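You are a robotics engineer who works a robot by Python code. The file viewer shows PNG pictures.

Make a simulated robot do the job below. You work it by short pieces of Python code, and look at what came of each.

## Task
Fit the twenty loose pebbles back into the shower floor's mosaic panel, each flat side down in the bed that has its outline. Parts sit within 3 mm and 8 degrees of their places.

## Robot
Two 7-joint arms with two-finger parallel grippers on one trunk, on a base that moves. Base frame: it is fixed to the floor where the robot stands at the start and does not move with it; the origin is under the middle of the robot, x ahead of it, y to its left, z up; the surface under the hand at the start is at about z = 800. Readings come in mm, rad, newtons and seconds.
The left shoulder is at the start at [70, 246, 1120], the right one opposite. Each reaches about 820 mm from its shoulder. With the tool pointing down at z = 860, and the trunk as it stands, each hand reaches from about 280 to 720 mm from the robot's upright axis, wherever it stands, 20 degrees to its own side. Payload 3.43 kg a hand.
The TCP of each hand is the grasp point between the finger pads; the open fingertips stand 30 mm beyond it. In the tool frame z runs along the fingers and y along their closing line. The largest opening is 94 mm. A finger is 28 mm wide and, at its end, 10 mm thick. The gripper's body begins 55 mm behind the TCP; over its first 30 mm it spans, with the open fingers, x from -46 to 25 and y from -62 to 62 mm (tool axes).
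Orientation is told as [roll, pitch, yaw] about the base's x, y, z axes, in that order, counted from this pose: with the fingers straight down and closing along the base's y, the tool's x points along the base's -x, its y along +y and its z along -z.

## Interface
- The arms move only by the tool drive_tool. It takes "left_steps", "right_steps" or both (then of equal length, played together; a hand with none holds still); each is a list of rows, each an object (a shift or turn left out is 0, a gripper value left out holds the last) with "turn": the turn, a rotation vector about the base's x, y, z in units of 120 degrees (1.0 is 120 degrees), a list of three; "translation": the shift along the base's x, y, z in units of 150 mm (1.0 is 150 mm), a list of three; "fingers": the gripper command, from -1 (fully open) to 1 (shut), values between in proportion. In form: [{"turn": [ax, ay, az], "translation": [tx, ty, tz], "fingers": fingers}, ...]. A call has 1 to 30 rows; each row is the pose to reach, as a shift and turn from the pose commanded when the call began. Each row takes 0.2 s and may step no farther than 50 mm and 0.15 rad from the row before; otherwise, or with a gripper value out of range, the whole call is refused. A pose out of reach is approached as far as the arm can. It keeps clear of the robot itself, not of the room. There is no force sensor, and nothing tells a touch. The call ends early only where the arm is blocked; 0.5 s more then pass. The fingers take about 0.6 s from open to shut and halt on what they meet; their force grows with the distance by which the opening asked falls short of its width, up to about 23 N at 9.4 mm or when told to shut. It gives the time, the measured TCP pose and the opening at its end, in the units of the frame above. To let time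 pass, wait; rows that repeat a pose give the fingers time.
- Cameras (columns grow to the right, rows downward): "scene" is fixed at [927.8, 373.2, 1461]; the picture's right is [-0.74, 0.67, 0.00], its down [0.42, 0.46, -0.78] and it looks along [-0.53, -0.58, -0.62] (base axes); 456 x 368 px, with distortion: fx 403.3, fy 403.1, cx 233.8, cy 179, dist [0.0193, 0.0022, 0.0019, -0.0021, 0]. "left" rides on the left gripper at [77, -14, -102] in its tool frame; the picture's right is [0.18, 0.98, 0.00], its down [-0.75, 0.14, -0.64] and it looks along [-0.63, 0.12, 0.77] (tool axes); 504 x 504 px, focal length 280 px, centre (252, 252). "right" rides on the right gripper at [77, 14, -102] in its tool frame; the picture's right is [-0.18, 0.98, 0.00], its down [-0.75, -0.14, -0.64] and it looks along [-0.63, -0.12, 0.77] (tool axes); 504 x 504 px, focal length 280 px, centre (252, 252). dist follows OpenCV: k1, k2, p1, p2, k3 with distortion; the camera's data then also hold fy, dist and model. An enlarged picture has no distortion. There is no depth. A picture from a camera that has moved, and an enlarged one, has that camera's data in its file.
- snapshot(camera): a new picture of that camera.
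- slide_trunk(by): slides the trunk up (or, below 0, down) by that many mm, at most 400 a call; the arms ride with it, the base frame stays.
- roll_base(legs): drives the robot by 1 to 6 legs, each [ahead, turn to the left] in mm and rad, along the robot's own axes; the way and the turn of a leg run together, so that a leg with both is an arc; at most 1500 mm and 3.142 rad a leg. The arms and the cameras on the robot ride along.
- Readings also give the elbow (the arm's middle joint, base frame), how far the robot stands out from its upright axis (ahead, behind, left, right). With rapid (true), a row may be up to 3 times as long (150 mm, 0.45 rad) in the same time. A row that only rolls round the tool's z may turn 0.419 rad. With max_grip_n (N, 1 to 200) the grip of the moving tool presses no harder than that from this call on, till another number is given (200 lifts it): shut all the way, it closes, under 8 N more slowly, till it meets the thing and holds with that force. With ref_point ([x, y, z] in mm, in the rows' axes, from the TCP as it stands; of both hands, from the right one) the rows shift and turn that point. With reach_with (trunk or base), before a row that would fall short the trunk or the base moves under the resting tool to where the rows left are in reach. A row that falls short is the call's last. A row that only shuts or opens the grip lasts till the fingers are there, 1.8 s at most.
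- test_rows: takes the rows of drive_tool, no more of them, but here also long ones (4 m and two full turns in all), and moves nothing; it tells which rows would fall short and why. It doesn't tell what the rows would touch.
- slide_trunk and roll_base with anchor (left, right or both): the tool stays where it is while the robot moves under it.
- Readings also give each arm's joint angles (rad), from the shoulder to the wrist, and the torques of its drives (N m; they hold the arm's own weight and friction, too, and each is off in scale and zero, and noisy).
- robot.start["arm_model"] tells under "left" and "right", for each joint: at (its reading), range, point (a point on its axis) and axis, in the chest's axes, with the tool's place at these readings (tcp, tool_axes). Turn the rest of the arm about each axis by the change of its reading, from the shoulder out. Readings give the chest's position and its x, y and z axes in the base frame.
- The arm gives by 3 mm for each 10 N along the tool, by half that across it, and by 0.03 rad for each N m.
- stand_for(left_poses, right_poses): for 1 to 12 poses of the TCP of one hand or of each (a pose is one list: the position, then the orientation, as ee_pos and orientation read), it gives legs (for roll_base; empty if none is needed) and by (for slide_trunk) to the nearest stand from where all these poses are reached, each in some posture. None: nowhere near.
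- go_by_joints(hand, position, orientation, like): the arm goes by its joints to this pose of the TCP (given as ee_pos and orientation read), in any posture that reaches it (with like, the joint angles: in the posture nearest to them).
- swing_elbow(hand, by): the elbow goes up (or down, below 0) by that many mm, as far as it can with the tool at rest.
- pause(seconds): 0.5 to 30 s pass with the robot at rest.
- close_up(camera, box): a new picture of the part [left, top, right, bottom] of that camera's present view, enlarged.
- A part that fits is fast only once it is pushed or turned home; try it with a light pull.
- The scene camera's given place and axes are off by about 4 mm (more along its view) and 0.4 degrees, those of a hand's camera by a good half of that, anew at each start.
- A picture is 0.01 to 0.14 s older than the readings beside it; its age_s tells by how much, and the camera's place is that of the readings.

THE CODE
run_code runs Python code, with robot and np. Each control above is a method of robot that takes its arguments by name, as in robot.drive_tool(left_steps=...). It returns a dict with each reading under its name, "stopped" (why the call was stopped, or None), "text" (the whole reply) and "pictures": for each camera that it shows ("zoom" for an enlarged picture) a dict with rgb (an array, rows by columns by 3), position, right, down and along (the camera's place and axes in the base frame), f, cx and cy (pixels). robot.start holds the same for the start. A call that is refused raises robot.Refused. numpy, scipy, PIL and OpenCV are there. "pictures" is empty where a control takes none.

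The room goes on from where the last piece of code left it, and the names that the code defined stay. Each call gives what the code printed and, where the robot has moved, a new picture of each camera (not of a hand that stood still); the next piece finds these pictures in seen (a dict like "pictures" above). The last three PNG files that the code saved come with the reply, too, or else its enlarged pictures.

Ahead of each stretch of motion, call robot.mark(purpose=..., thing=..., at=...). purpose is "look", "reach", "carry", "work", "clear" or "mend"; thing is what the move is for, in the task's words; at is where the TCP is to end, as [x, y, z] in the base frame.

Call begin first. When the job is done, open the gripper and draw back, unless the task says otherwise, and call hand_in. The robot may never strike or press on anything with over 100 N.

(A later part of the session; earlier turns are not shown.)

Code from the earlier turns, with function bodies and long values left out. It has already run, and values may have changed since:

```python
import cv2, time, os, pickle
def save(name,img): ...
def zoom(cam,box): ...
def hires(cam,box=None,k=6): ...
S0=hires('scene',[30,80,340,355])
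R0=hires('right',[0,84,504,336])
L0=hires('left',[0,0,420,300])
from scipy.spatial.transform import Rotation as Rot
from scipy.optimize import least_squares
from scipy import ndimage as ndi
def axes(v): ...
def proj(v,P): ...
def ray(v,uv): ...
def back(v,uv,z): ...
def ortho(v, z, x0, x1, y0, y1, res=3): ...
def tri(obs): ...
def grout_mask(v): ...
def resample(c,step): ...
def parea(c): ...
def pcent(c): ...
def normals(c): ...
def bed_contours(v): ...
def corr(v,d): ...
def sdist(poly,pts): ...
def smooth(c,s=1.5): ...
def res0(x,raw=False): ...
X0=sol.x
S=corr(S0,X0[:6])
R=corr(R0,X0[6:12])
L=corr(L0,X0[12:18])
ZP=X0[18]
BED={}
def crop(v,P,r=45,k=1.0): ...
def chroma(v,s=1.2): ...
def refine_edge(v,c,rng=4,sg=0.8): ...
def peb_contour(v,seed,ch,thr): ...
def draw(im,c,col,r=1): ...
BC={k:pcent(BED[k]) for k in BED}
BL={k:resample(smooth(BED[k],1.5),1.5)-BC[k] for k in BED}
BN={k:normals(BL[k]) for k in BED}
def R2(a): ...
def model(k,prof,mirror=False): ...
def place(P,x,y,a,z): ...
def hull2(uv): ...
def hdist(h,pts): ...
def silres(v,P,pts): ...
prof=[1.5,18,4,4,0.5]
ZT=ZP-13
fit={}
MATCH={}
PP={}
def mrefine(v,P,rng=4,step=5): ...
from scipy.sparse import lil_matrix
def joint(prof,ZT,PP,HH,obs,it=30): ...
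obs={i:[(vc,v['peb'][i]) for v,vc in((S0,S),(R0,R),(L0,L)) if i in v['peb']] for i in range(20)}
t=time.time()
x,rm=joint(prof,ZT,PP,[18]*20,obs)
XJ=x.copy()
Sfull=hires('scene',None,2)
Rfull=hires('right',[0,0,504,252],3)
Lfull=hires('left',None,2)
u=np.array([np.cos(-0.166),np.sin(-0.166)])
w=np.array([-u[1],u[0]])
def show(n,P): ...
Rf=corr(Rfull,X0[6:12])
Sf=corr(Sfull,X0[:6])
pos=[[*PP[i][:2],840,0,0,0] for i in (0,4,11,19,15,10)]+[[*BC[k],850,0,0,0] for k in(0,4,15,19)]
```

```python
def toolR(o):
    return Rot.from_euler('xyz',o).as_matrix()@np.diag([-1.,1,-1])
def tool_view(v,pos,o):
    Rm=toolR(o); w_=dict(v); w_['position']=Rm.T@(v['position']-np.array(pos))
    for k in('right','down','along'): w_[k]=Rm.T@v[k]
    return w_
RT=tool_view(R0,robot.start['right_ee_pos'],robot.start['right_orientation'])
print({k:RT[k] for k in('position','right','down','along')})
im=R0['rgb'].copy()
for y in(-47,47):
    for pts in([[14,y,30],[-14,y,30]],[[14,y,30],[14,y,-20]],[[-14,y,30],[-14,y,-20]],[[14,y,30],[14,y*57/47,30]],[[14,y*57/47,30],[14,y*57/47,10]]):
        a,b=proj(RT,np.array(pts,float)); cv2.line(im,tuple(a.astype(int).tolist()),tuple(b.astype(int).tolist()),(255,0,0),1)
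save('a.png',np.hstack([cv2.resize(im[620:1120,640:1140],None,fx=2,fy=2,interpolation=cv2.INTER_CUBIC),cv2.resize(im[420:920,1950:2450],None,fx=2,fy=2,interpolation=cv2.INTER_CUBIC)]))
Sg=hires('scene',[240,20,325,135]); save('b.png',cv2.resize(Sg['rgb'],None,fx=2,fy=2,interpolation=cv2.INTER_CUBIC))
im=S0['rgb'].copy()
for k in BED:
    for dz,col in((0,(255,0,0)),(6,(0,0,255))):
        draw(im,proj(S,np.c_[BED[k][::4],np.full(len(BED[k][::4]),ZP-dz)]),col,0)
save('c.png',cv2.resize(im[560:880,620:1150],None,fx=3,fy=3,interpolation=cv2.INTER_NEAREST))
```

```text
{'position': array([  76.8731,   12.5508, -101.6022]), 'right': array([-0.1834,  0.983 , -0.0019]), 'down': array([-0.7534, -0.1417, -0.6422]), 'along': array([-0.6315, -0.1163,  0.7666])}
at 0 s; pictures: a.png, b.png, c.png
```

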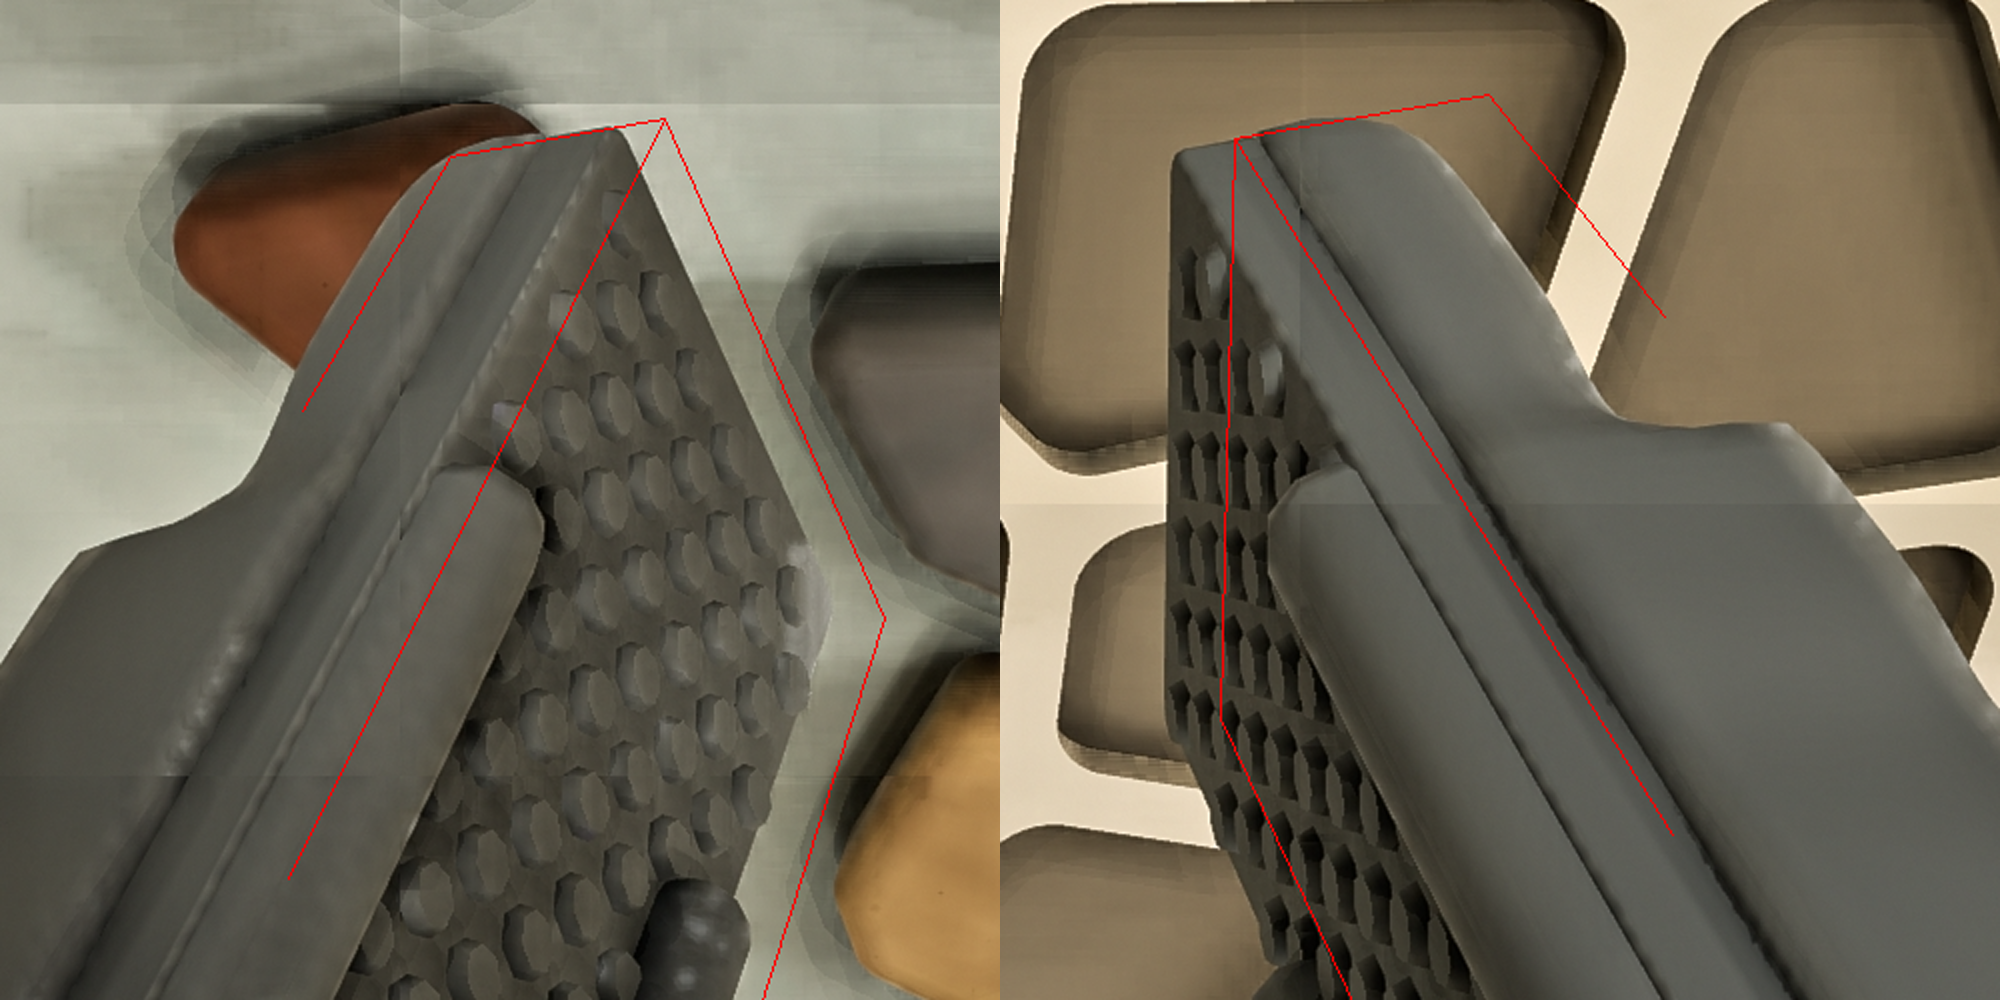

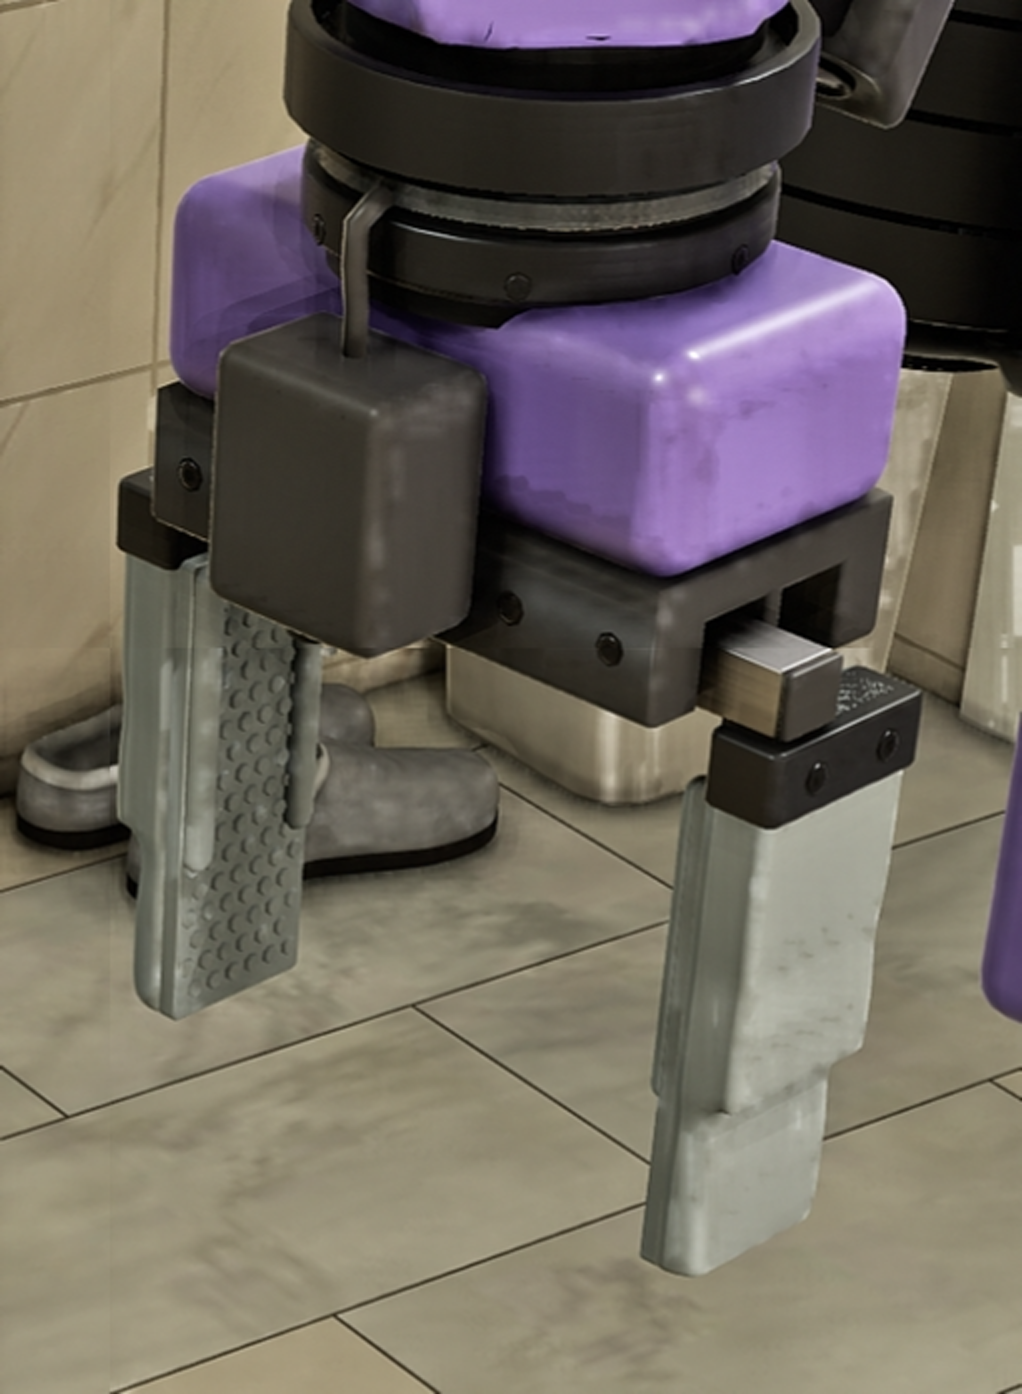

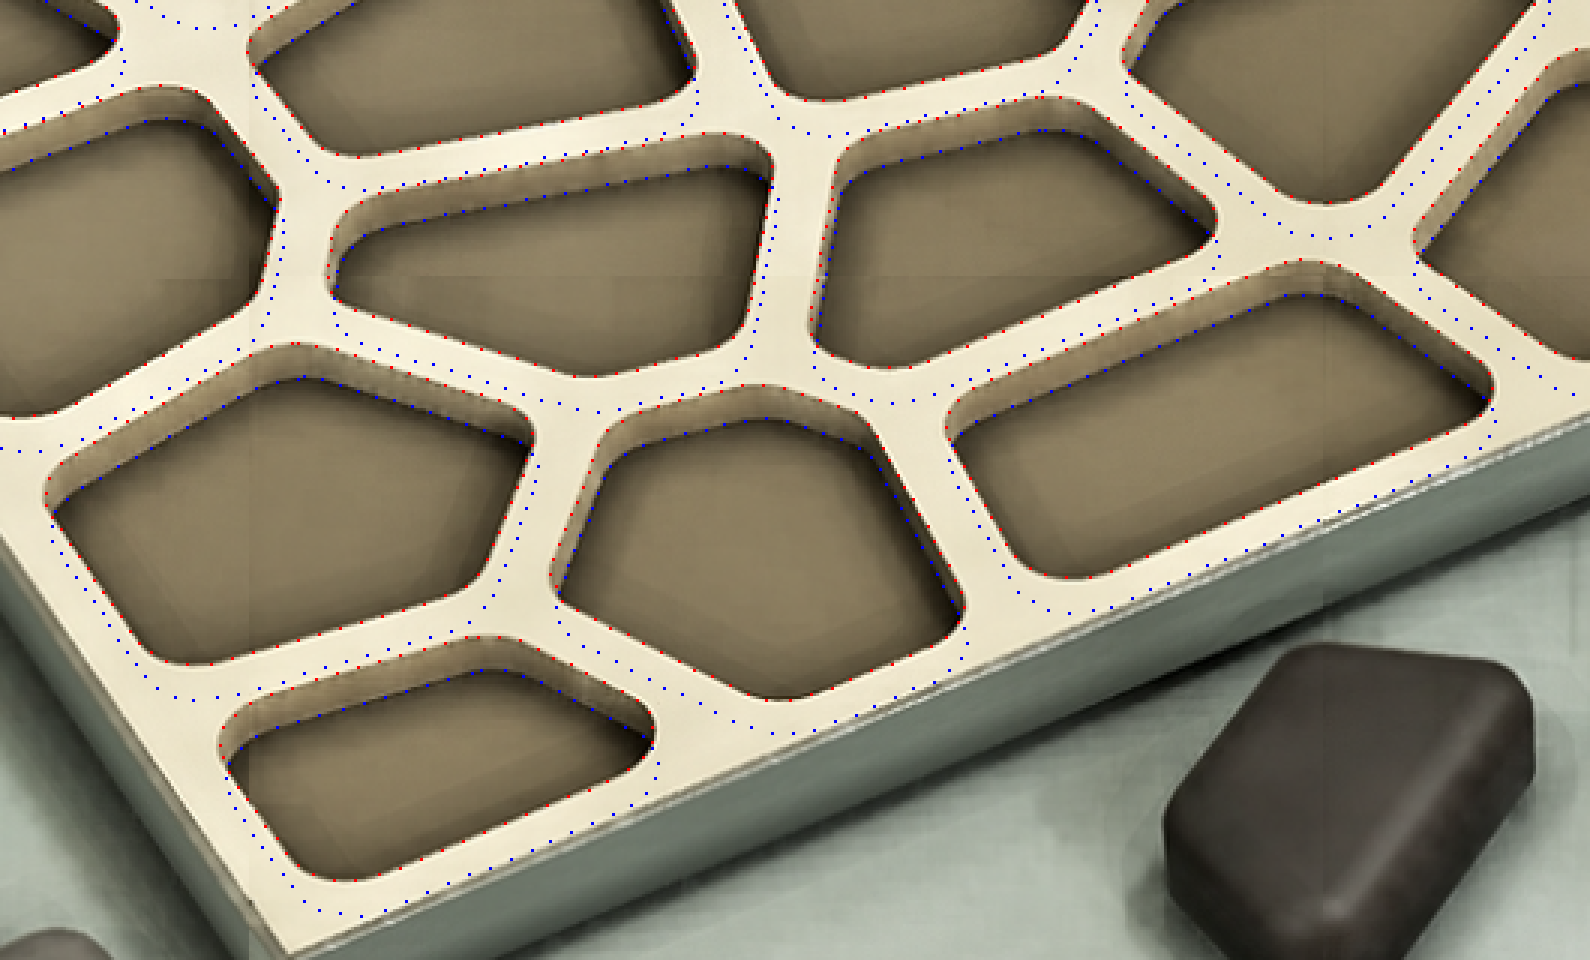

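```python
PP={i:XJ[5+4*i:8+4*i].copy() for i in range(20)}; ZT=XJ[4]; PROF=[XJ[0],16.8,XJ[1],XJ[2],XJ[3]]
# pebble 14: both near-symmetric turns
for a0 in (PP[14][2],PP[14][2]+np.pi,5.08):
    for a1 in (a0,):
        M=model(10,PROF); so=least_squares(lambda x:np.concatenate([silres(v,place(M,*x,ZT),p) for v,p in obs[14]]),[*PP[14][:2],a1],x_scale=[1,1,.03],loss='soft_l1',f_scale=.25)
        print(so.x,so.cost,np.sqrt(np.mean(so.fun**2)))
# panel heading
pts=np.vstack([BED[k] for k in BED]); rect=cv2.minAreaRect(pts.astype(np.float32)); print(rect)
TH=np.radians(rect[2]-90); u=np.array([np.cos(TH),np.sin(TH)]); w=np.array([-u[1],u[0]]); print(TH)
def orthouw(v,z,u0,u1,w0,w1,res=2):
    us=u1-(np.arange(int((u1-u0)*res))+0.5)/res; ws=w1-(np.arange(int((w1-w0)*res))+0.5)/res
    U,W=np.meshgrid(us,ws,indexing='ij'); XY=U[...,None]*u+W[...,None]*w
    uv=proj(v,np.concatenate([XY,np.full(U.shape+(1,),z)],-1)).astype(np.float32)
    return cv2.remap(v['rgb'],uv[...,0],uv[...,1],cv2.INTER_LINEAR)
def grid(im,u1,w1,res):
    for uu in range(350,800,50): cv2.line(im,(0,int((u1-uu)*res)),(im.shape[1],int((u1-uu)*res)),(255,0,255),1); cv2.putText(im,str(uu),(2,int((u1-uu)*res)-2),0,.5,(255,0,0),1)
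    for ww in range(-700,200,50): cv2.line(im,(int((w1-ww)*res),0),(int((w1-ww)*res),im.shape[0]),(255,0,255),1); cv2.putText(im,str(ww),(int((w1-ww)*res)+2,14),0,.5,(255,0,0),1)
    return im
for v,n in((S,'a'),(R,'b'),(L,'c')):
    save(n+'.png',grid(orthouw(v,810,360,790,-720,200,2.2),790,200,2.2))
```

```text
[525.7673 -61.5652   2.2549] 11.50077865776354 0.49019995641305614
[526.5249 -60.9592   5.3992] 87.828017996091 2.0366023924332586
[526.5249 -60.9592   5.3992] 87.82801740991343 2.0366049279022223
((492.61480712890625, -347.78125), (283.4200134277344, 225.30386352539062), 80.6962661743164)
-0.1623807879873469
at 0 s; pictures: none, as the robot has not moved
```

View /workdir/runs/start0/a.png

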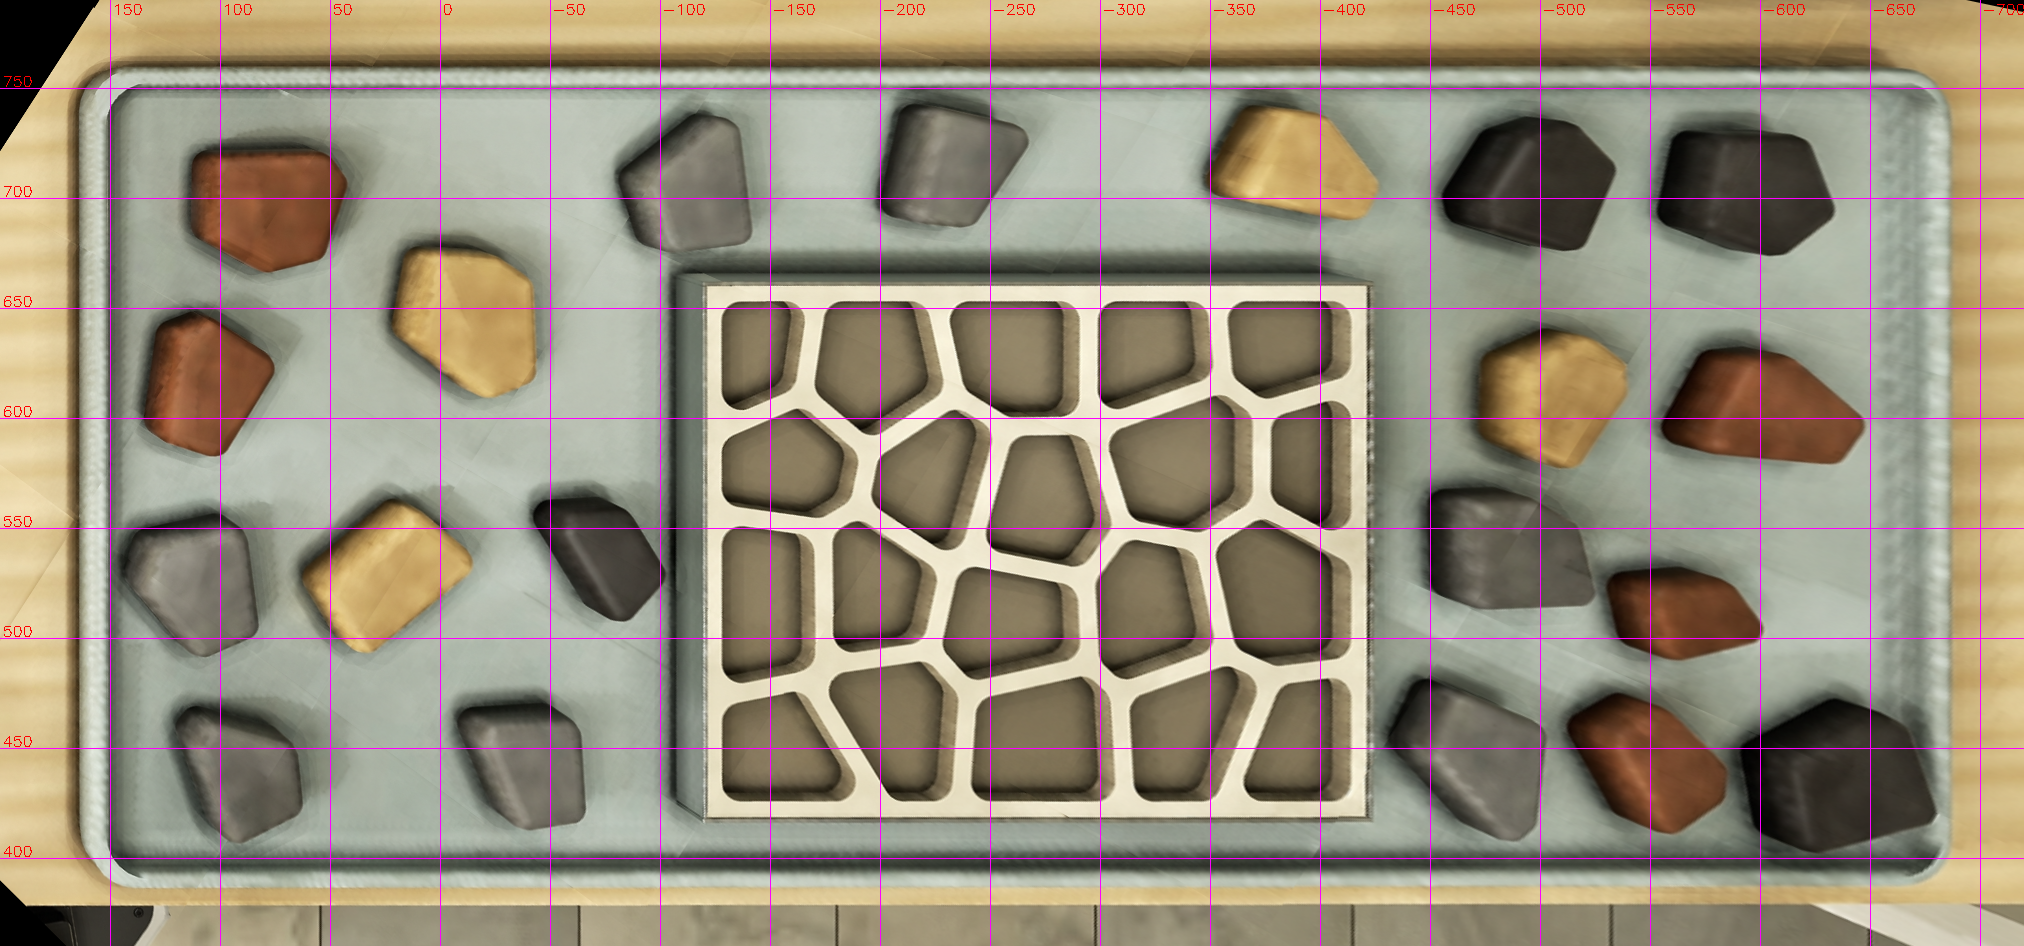

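View /workdir/runs/start0/b.png

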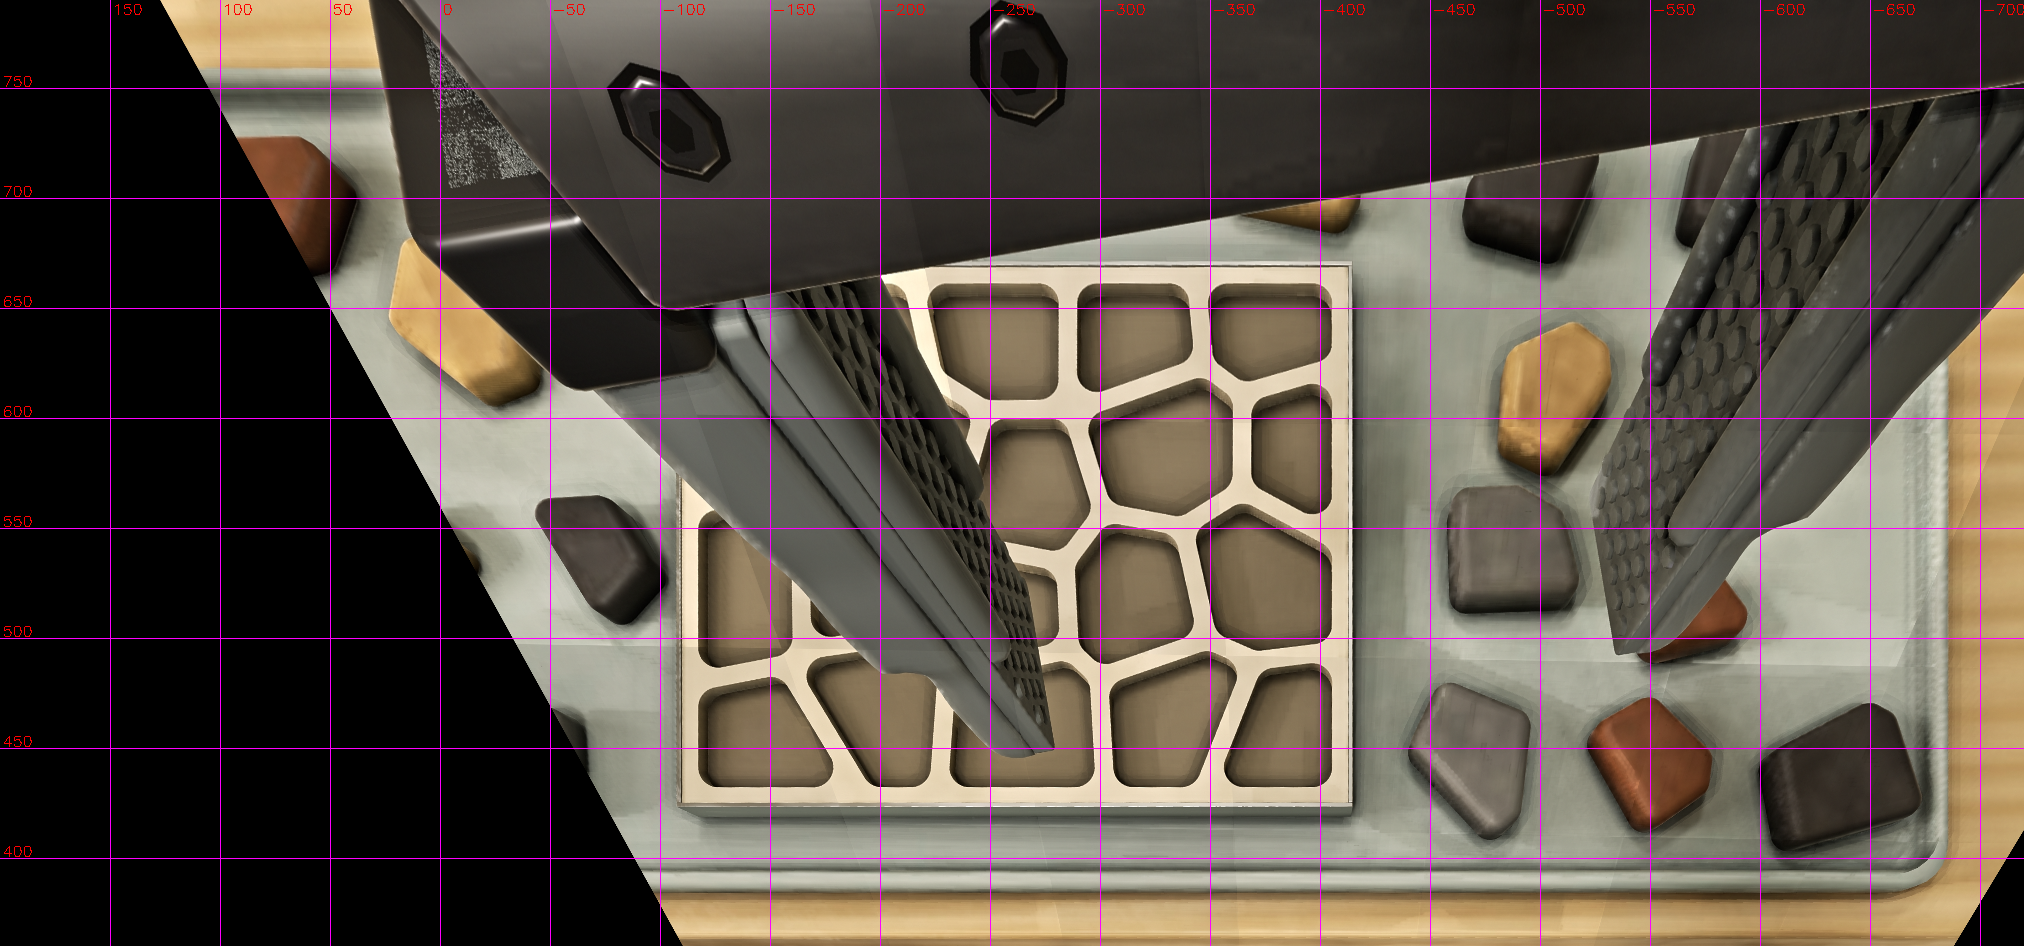

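View /workdir/runs/start0/c.png

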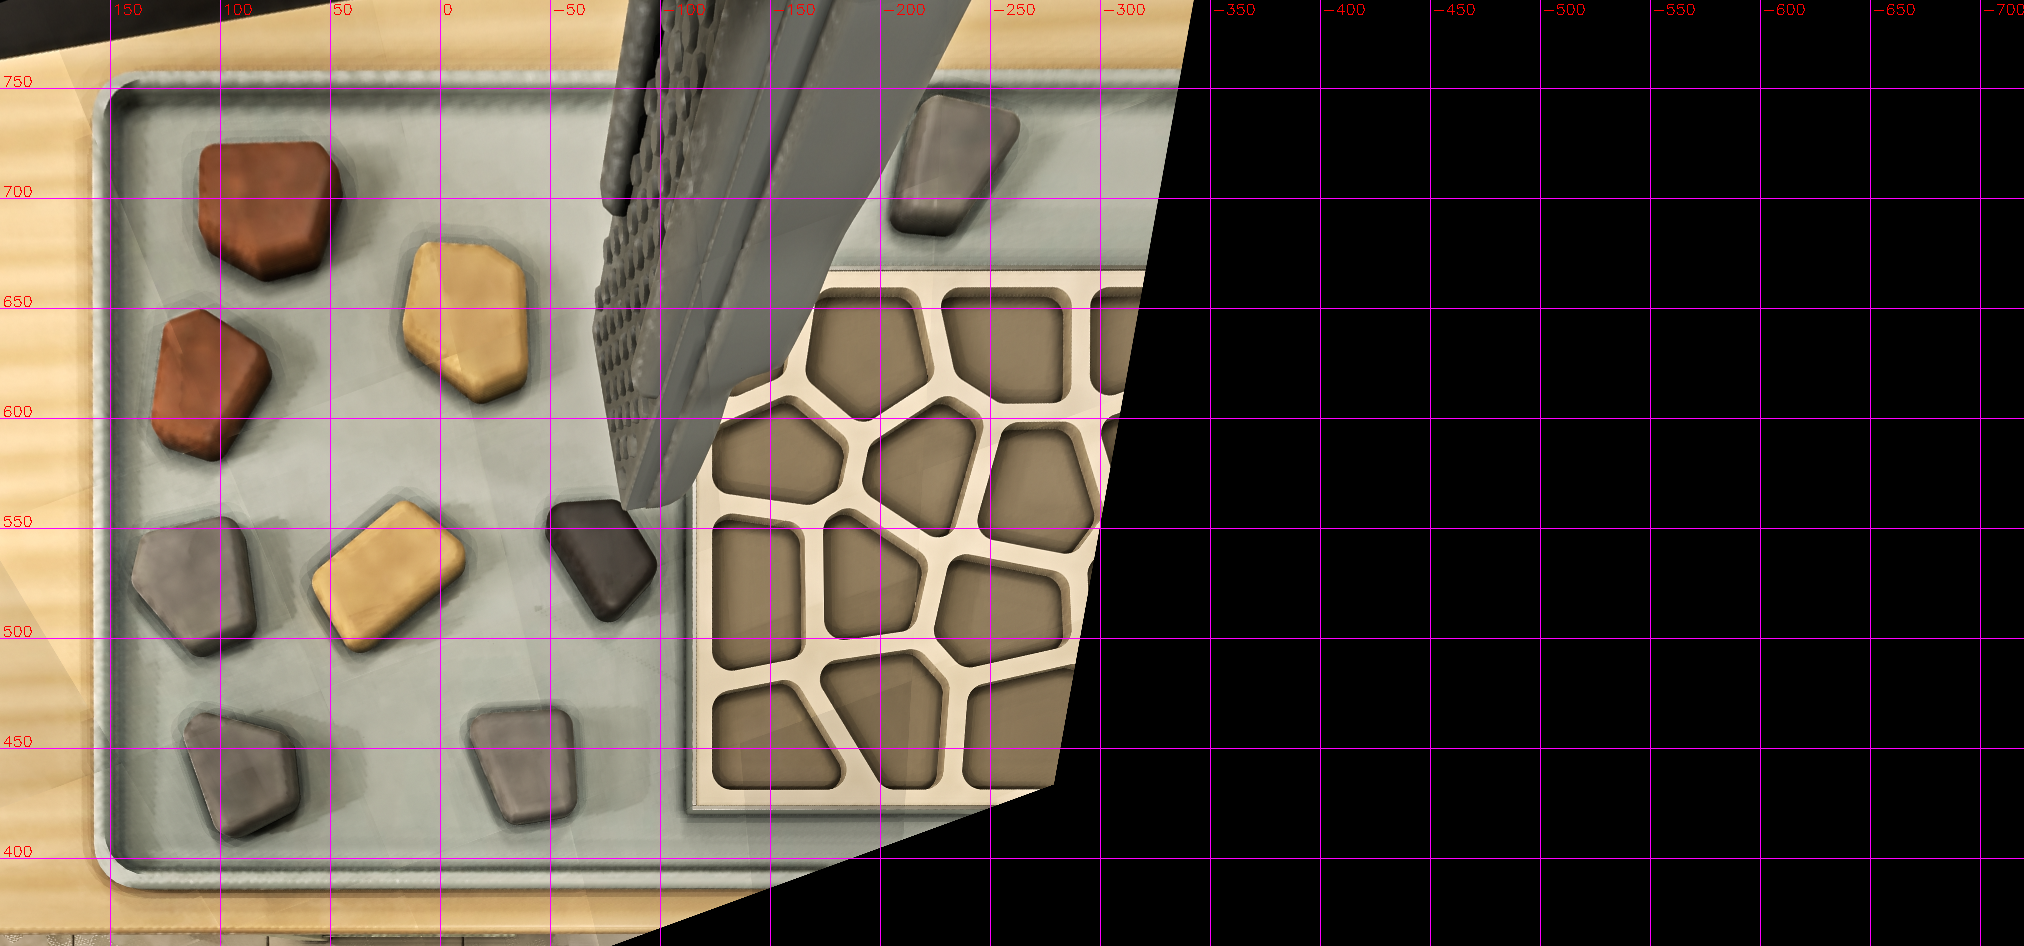

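```python
CL=1.2
OUT={k:resample(BL[k]-BN[k]*CL,0.5) for k in BED}   # pebble outline about the bed centroid, as it lies in the bed
def edges(k):
    c=OUT[k]; n=normals(smooth(c,1.5)); ang=np.arctan2(n[:,1],n[:,0]); E=[]
    used=np.zeros(len(c),bool)
    sc=[]
    for a in np.radians(np.arange(0,360,0.25)):
        d=c@[np.cos(a),np.sin(a)]; sc.append((d>d.max()-0.25).sum()*0.5)
    sc=np.array(sc); s2=ndi.gaussian_filter1d(sc,2,mode='wrap')
    for j in np.where((s2==ndi.maximum_filter1d(s2,60,mode='wrap'))&(s2>7))[0]:
        a=np.radians(j*0.25); nn=np.array([np.cos(a),np.sin(a)]); d=c@nn; p=c[d>d.max()-0.25]; t=np.array([-nn[1],nn[0]])
        q=p@t; m=(q>q.min()+1.5)&(q<q.max()-1.5)
        sl=np.polyfit(q[m],(p@nn)[m],1)[0]; E.append((a-np.arctan(sl),sc[j]))
    return E
EDG={k:edges(k) for k in BED}
def rectdist(pts,x0,x1,y0,y1):
    dx=np.maximum(x0-pts[:,0],pts[:,0]-x1); dy=np.maximum(y0-pts[:,1],pts[:,1]-y1)
    return np.where((dx>0)|(dy>0),np.hypot(np.maximum(dx,0),np.maximum(dy,0)),np.maximum(dx,dy)).min()
def rectpoly(u0,u1,w0,w1): 
    c=resample(np.array([[u0,w0],[u1,w0],[u1,w1],[u0,w1]],float),1); return c[:,:1]*u+c[:,1:]*w
RIM=rectpoly(396,751,-677,150); PAN=rectpoly(421,665,-412,-112)
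PEB={v:k for k,v in MATCH.items()}
def loose(i): return OUT[MATCH[i]]@R2(PP[i][2]).T+PP[i][:2]
def grasp(k,a,s):
    n=np.array([np.cos(a),np.sin(a)]); t=np.array([-n[1],n[0]]); B=np.stack([t,n],1)
    c=OUT[k]@B; m=np.abs(c[:,0]-s)<=13.5; q=c[m]
    yA,yB=q[:,1].max(),q[:,1].min()
    IA=q[q[:,1]>yA-0.2,0]; IB=q[q[:,1]<yB+0.15,0]
    lo,hi=IA.min(),IA.max()
    if IB.max()-IB.min()>6: marg=(min(hi,IB.max())-max(lo,IB.min()))/2; xb=(min(hi,IB.max())+max(lo,IB.min()))/2
    else: xb=IB.mean(); marg=min(xb-lo,hi-xb)
    g=dict(k=k,a=a,s=s,yA=yA,yB=yB,W=yA-yB,marg=marg,xb=xb,lo=lo,hi=hi,free=yB-c[:,1].min(),lenB=IB.max()-IB.min())
    g['nb']={}
    for j in BED:
        if j!=k and np.linalg.norm(BC[j]-BC[k])<110:
            p=(OUT[j]+BC[j]-BC[k])@B
            dA=rectdist(p,s-14,s+14,yA,yA+10); dB=rectdist(p,s-14,s+14,yB-10,yB)
            if min(dA,dB)<4: g['nb'][j]=(round(dA,1),round(dB,1))
    i=PEB[k]; g['pk']={}
    for j,poly in [(j,loose(j)) for j in range(20) if j!=i and np.linalg.norm(PP[j][:2]-PP[i][:2])<120]+[('rim',RIM),('pan',PAN)]:
        p=((poly-PP[i][:2])@R2(PP[i][2]))@B
        dA=rectdist(p,s-14,s+14,yA,yA+10); dB=rectdist(p,s-14,s+14,yB-10,yB)
        if min(dA,dB)<7: g['pk'][j]=(round(dA,1),round(dB,1))
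    return g
GR={}
for k in range(20):
    GR[k]=[]; print('bed',k,'pebble',PEB[k])
    for a,l in EDG[k]:
        gs=[grasp(k,a,s) for s in np.arange(-20,21,1.)]
        gs=[g for g in gs if g['hi']-g['lo']>8]
        GR[k]+=gs
        if not gs: continue
        g=max(gs,key=lambda g:min(g['marg'],7)-0.2*abs(g['s']))
        print('   a %4.0f len %2.0f s %3.0f W %4.1f marg %4.1f xb %5.1f lenB %4.1f'%(np.degrees(a-TH)%360,l,g['s'],g['W'],g['marg'],g['xb'],g['lenB']),{j:float(min(d)) for j,d in g['nb'].items()},{j:float(min(d)) for j,d in g['pk'].items()})
```

```text
: 0.6} {}
   a    1 len 20 s   0 W 46.2 marg  0.1 xb   8.3 lenB  2.0 {5: -4.8} {}
bed 1 pebble 4
   a   82 len 30 s   0 W 54.8 marg  6.3 xb   5.6 lenB  3.0 {0: 0.6, 2: -3.8, 6: 3.5} {'rim': 6.0}
   a  140 len 24 s   0 W 58.5 marg  8.2 xb  -0.4 lenB  2.5 {2: -1.7, 5: 0.6} {'rim': 6.6}
   a  213 len 29 s   0 W 57.8 marg 10.2 xb  -2.9 lenB  2.5 {0: 3.3, 6: 0.6} {}
   a  282 len 29 s   0 W 54.5 marg  8.3 xb  -4.9 lenB  2.5 {0: -3.5, 2: 0.5, 5: 0.8} {}
   a  360 len 31 s   0 W 57.6 marg 10.7 xb   2.4 lenB  2.5 {5: -1.5, 6: -3.6} {}
bed 2 pebble 7
   a  102 len 28 s  -5 W 55.1 marg  7.4 xb -11.1 lenB  3.0 {1: 0.5, 3: -2.6} {}
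   a  148 len 20 s   0 W 55.3 marg  1.7 xb   7.1 lenB  2.5 {6: 0.7} {}
   a  181 len 22 s   0 W 49.9 marg  3.9 xb   0.8 lenB 18.0 {6: 0.5, 7: 0.6} {6: 4.5}
   a  270 len 36 s   3 W 56.1 marg  1.1 xb  15.0 lenB  2.5 {1: -3.9, 3: 0.6} {}
   a    0 len 42 s   0 W 49.8 marg  8.0 xb  -5.2 lenB 16.0 {6: 0.1, 7: 0.5} {6: 4.4}
bed 3 pebble 13
   a   90 len 32 s   0 W 49.3 marg  8.7 xb   4.6 lenB  4.0 {2: 0.6, 4: -0.7} {}
   a  199 len 38 s  -4 W 44.2 marg  7.4 xb  -9.9 lenB  2.5 {8: 0.7} {}
   a  276 len 21 s   6 W 49.6 marg  0.6 xb  -6.7 lenB  1.5 {2: -1.6, 4: 0.7} {}
   a  360 len 33 s   1 W 45.9 marg  0.8 xb  13.7 lenB  1.0 {8: -5.0} {}
bed 4 pebble 1
   a   95 len 23 s   0 W 52.7 marg  4.6 xb  -8.0 lenB  4.0 {3: 0.7} {}
   a  143 len 10 s -13 W 49.0 marg  0.0 xb   0.2 lenB  0.0 {3: -4.6, 8: 0.7} {}
   a  196 len 32 s   0 W 42.5 marg  0.7 xb -12.8 lenB  0.5 {9: 0.7} {}
   a  270 len 20 s   0 W 52.8 marg  1.8 xb   9.6 lenB  4.5 {3: -0.6} {}
   a  360 len 38 s   3 W 41.2 marg  6.8 xb   9.5 lenB  3.0 {8: 1.4, 9: -3.2} {}
bed 5 pebble 6
   a   23 len 30 s   0 W 47.2 marg  3.9 xb  -6.8 lenB  3.5 {0: 0.6, 10: -4.8, 11: 0.1} {}
   a   90 len 18 s   0 W 58.9 marg  4.7 xb  -2.1 lenB  3.0 {1: 2.1, 6: -1.3} {}
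   a  172 len 36 s   0 W 44.8 marg 11.3 xb   1.7 lenB  3.0 {0: -3.4, 1: -1.9, 10: 0.7} {}
   a  211 len 10 s  17 W 47.7 marg  0.5 xb   4.1 lenB  1.0 {0: -0.7, 1: -1.3, 6: -4.7, 11: 0.7} {}
   a  258 len 14 s   0 W 58.8 marg  5.7 xb   1.3 lenB  3.0 {6: 0.7} {7: 5.2}
   a  319 len 23 s  -7 W 51.1 marg  0.3 xb   6.2 lenB  0.0 {1: 0.5, 10: -4.9} {}
bed 6 pebble 9
   a   33 len 34 s   0 W 50.8 marg  4.4 xb   8.5 lenB  2.5 {1: 0.7, 7: -4.9, 12: 3.2} {'rim': 6.6}
   a   78 len 14 s  12 W 44.8 marg  0.6 xb  -0.4 lenB  2.0 {5: 0.7, 7: -0.4, 11: 1.2} {'rim': -1.7}
   a  147 len 32 s   0 W 55.8 marg 10.6 xb   2.7 lenB  4.5 {2: 0.6, 11: 0.8} {}
   a  254 len 44 s   0 W 44.6 marg 11.1 xb  -2.1 lenB  4.5 {1: -1.6, 5: -0.1, 7: 0.7} {'rim': -0.8}
   a  331 len 11 s   7 W 56.0 marg  1.0 xb  -5.5 lenB  1.5 {1: -3.1, 2: 0.7, 11: -0.9} {'rim': 3.2}
bed 7 pebble 16
   a   74 len 38 s   0 W 51.0 marg  9.5 xb   3.8 lenB  2.0 {6: 0.7, 8: -4.2, 13: -1.2} {'rim': 0.2}
   a  169 len 32 s   0 W 55.6 marg  8.4 xb   4.8 lenB  3.5 {2: -2.2, 12: 0.7} {}
   a  234 len 15 s -10 W 53.8 marg  0.3 xb   3.1 lenB  0.0 {6: -4.9, 12: 2.9, 13: 0.6} {'rim': 1.6}
   a  287 len 34 s  -2 W 53.4 marg  7.0 xb  -7.6 lenB  2.5 {6: -4.9, 8: 0.7, 12: 3.5} {'rim': 4.2}
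   a    1 len 20 s   3 W 56.6 marg  0.7 xb  -9.3 lenB  2.0 {2: 0.6, 12: -3.6} {}
bed 8 pebble 19
   a   19 len 45 s   0 W 53.3 marg 10.8 xb   2.5 lenB  3.0 {3: 0.7, 13: -1.1, 14: -2.0} {}
   a  107 len 28 s  -3 W 62.8 marg  5.3 xb -10.8 lenB  2.5 {4: 2.5, 7: 0.7, 9: -3.9} {}
   a  169 len 25 s  -5 W 59.9 marg  0.1 xb   8.1 lenB  0.5 {3: -5.0, 13: 0.6} {}
   a  212 len 22 s   6 W 54.5 marg  0.4 xb  -7.0 lenB  0.5 {3: -4.2, 14: 0.7} {}
   a  270 len 31 s   2 W 62.0 marg  7.5 xb   7.9 lenB  3.0 {7: -3.3, 9: 0.7} {}
   a  323 len 10 s -12 W 65.9 marg  0.1 xb   1.3 lenB  0.0 {4: 0.7, 9: -4.6, 13: -5.0} {}
bed 9 pebble 12
   a   16 len 21 s   0 W 54.1 marg  8.4 xb  -1.9 lenB  2.5 {4: 0.7, 14: -3.4} {'pan': 3.7}
   a   90 len 28 s   0 W 33.7 marg 12.5 xb  -0.7 lenB 26.6 {8: 0.6} {}
   a  152 len 22 s   0 W 50.8 marg  2.1 xb  -2.3 lenB  2.5 {4: -1.5, 14: 0.7} {}
   a  270 len 42 s   0 W 33.7 marg 12.5 xb   0.7 lenB 25.1 {8: 0.6} {}
bed 10 pebble 14
   a   90 len 54 s   1 W 39.7 marg  6.1 xb   8.0 lenB 12.5 {11: 0.2} {}
   a  191 len 26 s   0 W 66.9 marg  7.4 xb  -6.0 lenB  2.5 {5: -3.7, 15: 0.6} {}
   a  271 len 45 s   0 W 39.6 marg  5.6 xb  -7.5 lenB 11.5 {11: 0.5} {}
   a  352 len 25 s   2 W 67.4 marg  7.6 xb   7.5 lenB  2.5 {5: 0.7, 15: -3.6} {}
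bed 11 pebble 15
   a   91 len 42 s   0 W 44.3 marg  9.0 xb  -4.3 lenB  3.0 {10: 0.5, 12: -2.4} {}
   a  188 len 26 s   0 W 55.7 marg  7.3 xb  -6.1 lenB  2.5 {5: -0.7, 6: -4.9, 16: 0.6} {'rim': 6.0}
   a  257 len 22 s  -5 W 45.3 marg  0.6 xb   7.8 lenB  0.5 {10: -4.5, 12: 0.6} {}
   a  327 len 35 s   0 W 50.5 marg 11.8 xb  -0.9 lenB  2.5 {6: 0.8, 10: -2.6, 16: -2.3} {'rim': 1.7}
bed 12 pebble 18
   a   77 len 28 s   0 W 58.0 marg 10.4 xb   2.8 lenB  2.5 {11: 0.6, 13: -2.3, 17: 3.9} {}
   a  132 len 12 s -10 W 57.6 marg  0.3 xb   3.1 lenB  0.0 {7: -4.9, 11: -1.2, 16: 0.6} {}
   a  193 len 40 s  -5 W 47.7 marg  6.0 xb -11.8 lenB  2.5 {6: 2.5, 7: -4.3, 17: 0.7} {}
   a  273 len 20 s   0 W 59.1 marg  2.7 xb  -7.6 lenB  2.5 {11: -3.5, 13: 0.8, 16: 3.0} {}
   a  349 len 40 s   4 W 47.3 marg  6.8 xb  10.5 lenB  3.0 {7: 0.7, 16: 0.6, 17: -4.4} {}
bed 13 pebble 5
   a   53 len 18 s   0 W 56.6 marg  4.3 xb  -2.0 lenB  2.5 {7: 0.7, 12: 1.2, 14: -1.3, 18: -3.6} {'rim': 6.4}
   a   93 len 31 s   6 W 49.4 marg  6.2 xb  12.4 lenB  3.0 {12: 0.8, 14: -2.0} {}
   a  199 len 34 s   0 W 56.2 marg 12.4 xb   1.1 lenB  2.5 {7: -3.1, 8: -2.4, 18: 0.6} {'rim': 2.3}
   a  282 len 32 s  -4 W 49.8 marg  1.8 xb -14.8 lenB  3.5 {12: -2.6, 14: 0.6} {}
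   a  349 len 21 s   0 W 60.0 marg  4.3 xb   6.6 lenB  3.0 {8: 0.6, 17: 0.1, 18: -4.9} {}
bed 14 pebble 17
   a   32 len 16 s   8 W 69.5 marg  0.2 xb  -5.1 lenB  0.0 {8: 0.7, 19: -4.9} {}
   a  102 len 38 s   0 W 55.4 marg  9.1 xb  -4.0 lenB  2.5 {13: 0.7} {}
   a  156 len 14 s   7 W 55.3 marg  0.6 xb  -5.6 lenB  1.5 {9: 0.2, 18: 0.7, 19: -2.9} {}
   a  187 len 26 s   0 W 63.6 marg -1.5 xb  -7.1 lenB  2.5 {8: -0.2, 9: -4.9, 19: 0.6} {}
   a  270 len 30 s  -4 W 56.7 marg  0.3 xb   8.9 lenB  0.5 {13: -4.2} {}
   a  332 len 37 s   0 W 55.0 marg 10.7 xb   2.8 lenB  5.0 {9: 0.7, 18: 0.6} {}
bed 15 pebble 11
   a   11 len 26 s   4 W 47.6 marg  0.3 xb  -8.9 lenB  0.5 {10: 0.6} {}
   a   90 len 30 s   0 W 57.7 marg  1.0 xb  12.5 lenB  1.5 {16: -5.0} {'rim': 4.3, 'pan': 2.1}
   a  180 len 44 s   0 W 46.7 marg  8.6 xb   4.8 lenB  3.0 {10: -2.2} {}
   a  301 len 39 s   0 W 51.6 marg 11.7 xb  -1.4 lenB  2.5 {16: 0.6} {'pan': -0.9}
bed 16 pebble 3
   a  121 len 50 s   0 W 47.3 marg 12.0 xb  -1.3 lenB  3.0 {12: -1.1, 15: 0.6, 17: -2.7} {}
   a  180 len 15 s   1 W 60.3 marg  6.7 xb   6.9 lenB  3.5 {11: -1.7} {}
   a  266 len 38 s   0 W 55.7 marg  0.2 xb  13.0 lenB  0.5 {15: -5.0, 17: 0.7} {}
   a  312 len 15 s  10 W 48.2 marg  0.2 xb  -3.1 lenB  0.5 {11: 1.1, 12: 0.6, 15: -3.7} {}
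   a    8 len 34 s   0 W 60.7 marg  1.5 xb  -9.2 lenB  3.5 {11: 0.6} {}
bed 17 pebble 0
   a   12 len 40 s   0 W 53.2 marg  0.5 xb -12.9 lenB  0.5 {12: 0.7} {'rim': -0.2}
   a   86 len 31 s   5 W 62.1 marg  3.9 xb  14.2 lenB  3.5 {16: 0.7, 18: -1.7} {'rim': -2.6}
   a  180 len 46 s   8 W 53.4 marg  6.3 xb  15.2 lenB  3.5 {12: -2.7, 13: 3.9} {'rim': 4.7}
   a  273 len 35 s  -5 W 62.1 marg  3.4 xb -14.4 lenB  3.5 {16: -1.7, 18: 0.7} {'rim': -1.8}
bed 18 pebble 8
   a   19 len 38 s   0 W 52.2 marg 11.7 xb   1.7 lenB  2.5 {13: 0.6, 19: 3.3} {}
   a   93 len 33 s   2 W 52.6 marg  0.2 xb -11.2 lenB  0.0 {17: 0.7, 19: -5.0} {}
   a  180 len 23 s  -8 W 54.8 marg  0.2 xb   5.0 lenB  0.0 {13: -5.0} {}
   a  248 len 46 s   0 W 48.3 marg 10.5 xb   2.7 lenB  2.5 {13: -0.1, 17: -3.3, 19: 0.6} {}
bed 19 pebble 10
   a   68 len 40 s   5 W 43.6 marg  7.2 xb  10.9 lenB  2.5 {18: 0.6} {'rim': 0.3}
   a  180 len 32 s   0 W 52.8 marg  1.7 xb  11.0 lenB  3.5 {14: -1.6} {'rim': -0.4}
   a  270 len 40 s  -4 W 45.7 marg  0.9 xb -16.1 lenB  2.0 {18: -5.0} {}
   a    7 len 18 s  -2 W 52.6 marg  5.3 xb  -9.4 lenB  3.5 {14: 0.6} {'rim': -0.9}
at 0 s; pictures: none, as the robot has not moved
```

```python
def base_cost(g):
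    c=0
    m=g['marg']
    if m<0.8: return 99
    c+=np.interp(m,[0.8,2,4,7,12],[6,2.5,0.8,0.15,0])
    c+=np.interp(abs(g['xb']),[0,5,10,15,20],[0,0.05,0.4,1.2,4])
    c+=np.interp(g['hi']-g['lo'],[8,14,22,28],[2,0.8,0.1,0])
    c+=0.02*abs(g['s'])
    if g['free']>0.15 or abs(g['xb']-g['s'])>12 and g['lenB']<6: c+=3
    for j,d in g['pk'].items():
        if j=='rim': c+=np.interp(min(d),[-3,0,2,4,7],[6,3,1.5,.4,0])
        if j=='pan': c+=np.interp(min(d),[0,2,3.5,7],[30,3,.8,0])
    return c
def nb_cost(d):
    dA,dB=d
    return np.interp(dA,[-3,-0.5,0.4,1.5,3,4],[12,4,1,0.6,0.1,0]),np.interp(dB,[-3,-0.5,0.4,1.5,3,4],[12,4,1.2,0.7,0.1,0])
def gcost(g,placed):
    c=base_cost(g); a=b=0
    for j,d in g['nb'].items():
        if j in placed: ca,cb=nb_cost(d); a=max(a,ca); b=max(b,cb)
    c+=a+b+(4 if min(a,b)>0.5 else 0)
    for j,d in g['pk'].items():
        if not isinstance(j,str) and MATCH[j] not in placed: c+=np.interp(min(d),[0,2,3.5,7],[30,3,.8,0])
    return c
N=1<<20; masks=np.arange(N); CK=[]
for k in range(20):
    gs=[g for g in GR[k] if base_cost(g)<50]
    rel=sorted({j for g in gs for j in g['nb']}|{MATCH[j] for g in gs for j in g['pk'] if not isinstance(j,str)})
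    tab=np.array([min(gcost(g,{rel[b] for b in range(len(rel)) if m>>b&1}) for g in gs) for m in range(1<<len(rel))])
    idx=np.zeros(N,np.int32)
    for b,j in enumerate(rel): idx|=((masks>>j)&1).astype(np.int32)<<b
    CK.append(tab[idx].astype(np.float32))
pc=np.zeros(N,np.int8)
for b in range(20): pc+=((masks>>b)&1).astype(np.int8)
V=np.full(N,1e9,np.float32); V[N-1]=0
for n in range(19,-1,-1):
    ms=masks[pc==n]; bst=np.full(len(ms),1e9,np.float32)
    for k in range(20):
        fr=(ms>>k)&1==0; bst[fr]=np.minimum(bst[fr],CK[k][ms[fr]]+V[ms[fr]|1<<k])
    V[ms]=bst
print(V[0])
def make_plan(placed=(),last=np.array([350,-480.]),slack=0.02):
    m=sum(1<<k for k in placed); placed=set(placed); plan=[]
    while m!=N-1:
        ks=[k for k in range(20) if not m>>k&1 and CK[k][m]+V[m|1<<k]<=V[m]+slack]
        k=min(ks,key=lambda k:np.linalg.norm(PP[PEB[k]][:2]-last))
        g=min(GR[k],key=lambda g:gcost(g,placed)); g=dict(g); g['tight']={j:d for j,d in g['nb'].items() if j in placed}
        g['pick']={j:d for j,d in g['pk'].items() if isinstance(j,str) or MATCH[j] not in placed}; g['cost']=gcost(g,placed)
        plan.append(g); placed.add(k); m|=1<<k; last=BC[k]
    return plan
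def pplan(plan):
    for g in plan: print('bed %2d peb %2d a %3.0f s %3.0f W %4.1f marg %4.1f xb %5.1f cost %.1f'%(g['k'],PEB[g['k']],np.degrees(g['a']-TH)%360,g['s'],g['W'],g['marg'],g['xb'],g['cost']),{j:tuple(map(float,d)) for j,d in g['tight'].items()},{j:tuple(map(float,d)) for j,d in g['pick'].items()})
PLAN=make_plan(); pplan(PLAN)
```

```text
15.720518
bed  5 peb  6 a 172 s   1 W 44.8 marg 12.3 xb   1.7 cost 0.1 {} {}
bed 14 peb 17 a 332 s   1 W 55.0 marg 11.7 xb   2.8 cost 0.1 {} {}
bed 16 peb  3 a 121 s   0 W 47.3 marg 12.0 xb  -1.3 cost 0.0 {} {}
bed  3 peb 13 a  90 s   3 W 49.3 marg 11.7 xb   4.6 cost 0.1 {} {}
bed 19 peb 10 a  68 s   2 W 43.6 marg  4.2 xb  10.9 cost 2.4 {} {'rim': (32.9, 2.8)}
bed 18 peb  8 a  19 s   1 W 52.2 marg 12.2 xb   1.7 cost 0.1 {} {}
bed  4 peb  1 a 360 s   5 W 41.2 marg  8.8 xb   9.5 cost 0.6 {} {}
bed  1 peb  4 a 213 s  -2 W 57.8 marg 12.2 xb  -2.9 cost 0.1 {} {}
bed 15 peb 11 a 180 s   3 W 46.7 marg 11.6 xb   4.8 cost 0.1 {} {}
bed  9 peb 12 a 270 s   0 W 33.7 marg 12.5 xb   0.7 cost 0.0 {} {}
bed  6 peb  9 a 147 s   1 W 55.8 marg 11.6 xb   2.7 cost 0.1 {} {}
bed 10 peb 14 a  90 s  -5 W 39.6 marg  6.4 xb   1.8 cost 0.4 {} {}
bed 11 peb 15 a  91 s  -1 W 44.3 marg 10.0 xb  -4.3 cost 1.1 {10: (0.5, 54.8)} {}
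bed  0 peb  2 a 203 s  -2 W 43.7 marg  5.7 xb  -2.4 cost 1.8 {5: (0.7, 54.4)} {}
bed 17 peb  0 a 180 s   9 W 53.4 marg  6.3 xb  15.2 cost 2.1 {} {'rim': (5.0, 26.1)}
bed 12 peb 18 a  77 s   0 W 58.0 marg 10.4 xb   2.8 cost 1.0 {11: (0.6, 68.6), 17: (33.0, 3.9)} {}
bed 13 peb  5 a 199 s   6 W 56.2 marg  8.2 xb   1.1 cost 1.7 {18: (0.6, 66.8)} {'rim': (67.4, 4.0)}
bed  8 peb 19 a 270 s   5 W 62.0 marg 10.5 xb   7.9 cost 1.3 {9: (0.7, 72.7)} {}
bed  7 peb 16 a 169 s   1 W 55.6 marg  9.4 xb   4.8 cost 1.1 {12: (0.7, 66.2)} {}
bed  2 peb  7 a   0 s  -1 W 49.8 marg  8.5 xb  -5.7 cost 1.4 {6: (51.4, 1.1), 7: (60.3, 0.5)} {}
at 0 s; pictures: none, as the robot has not moved
```

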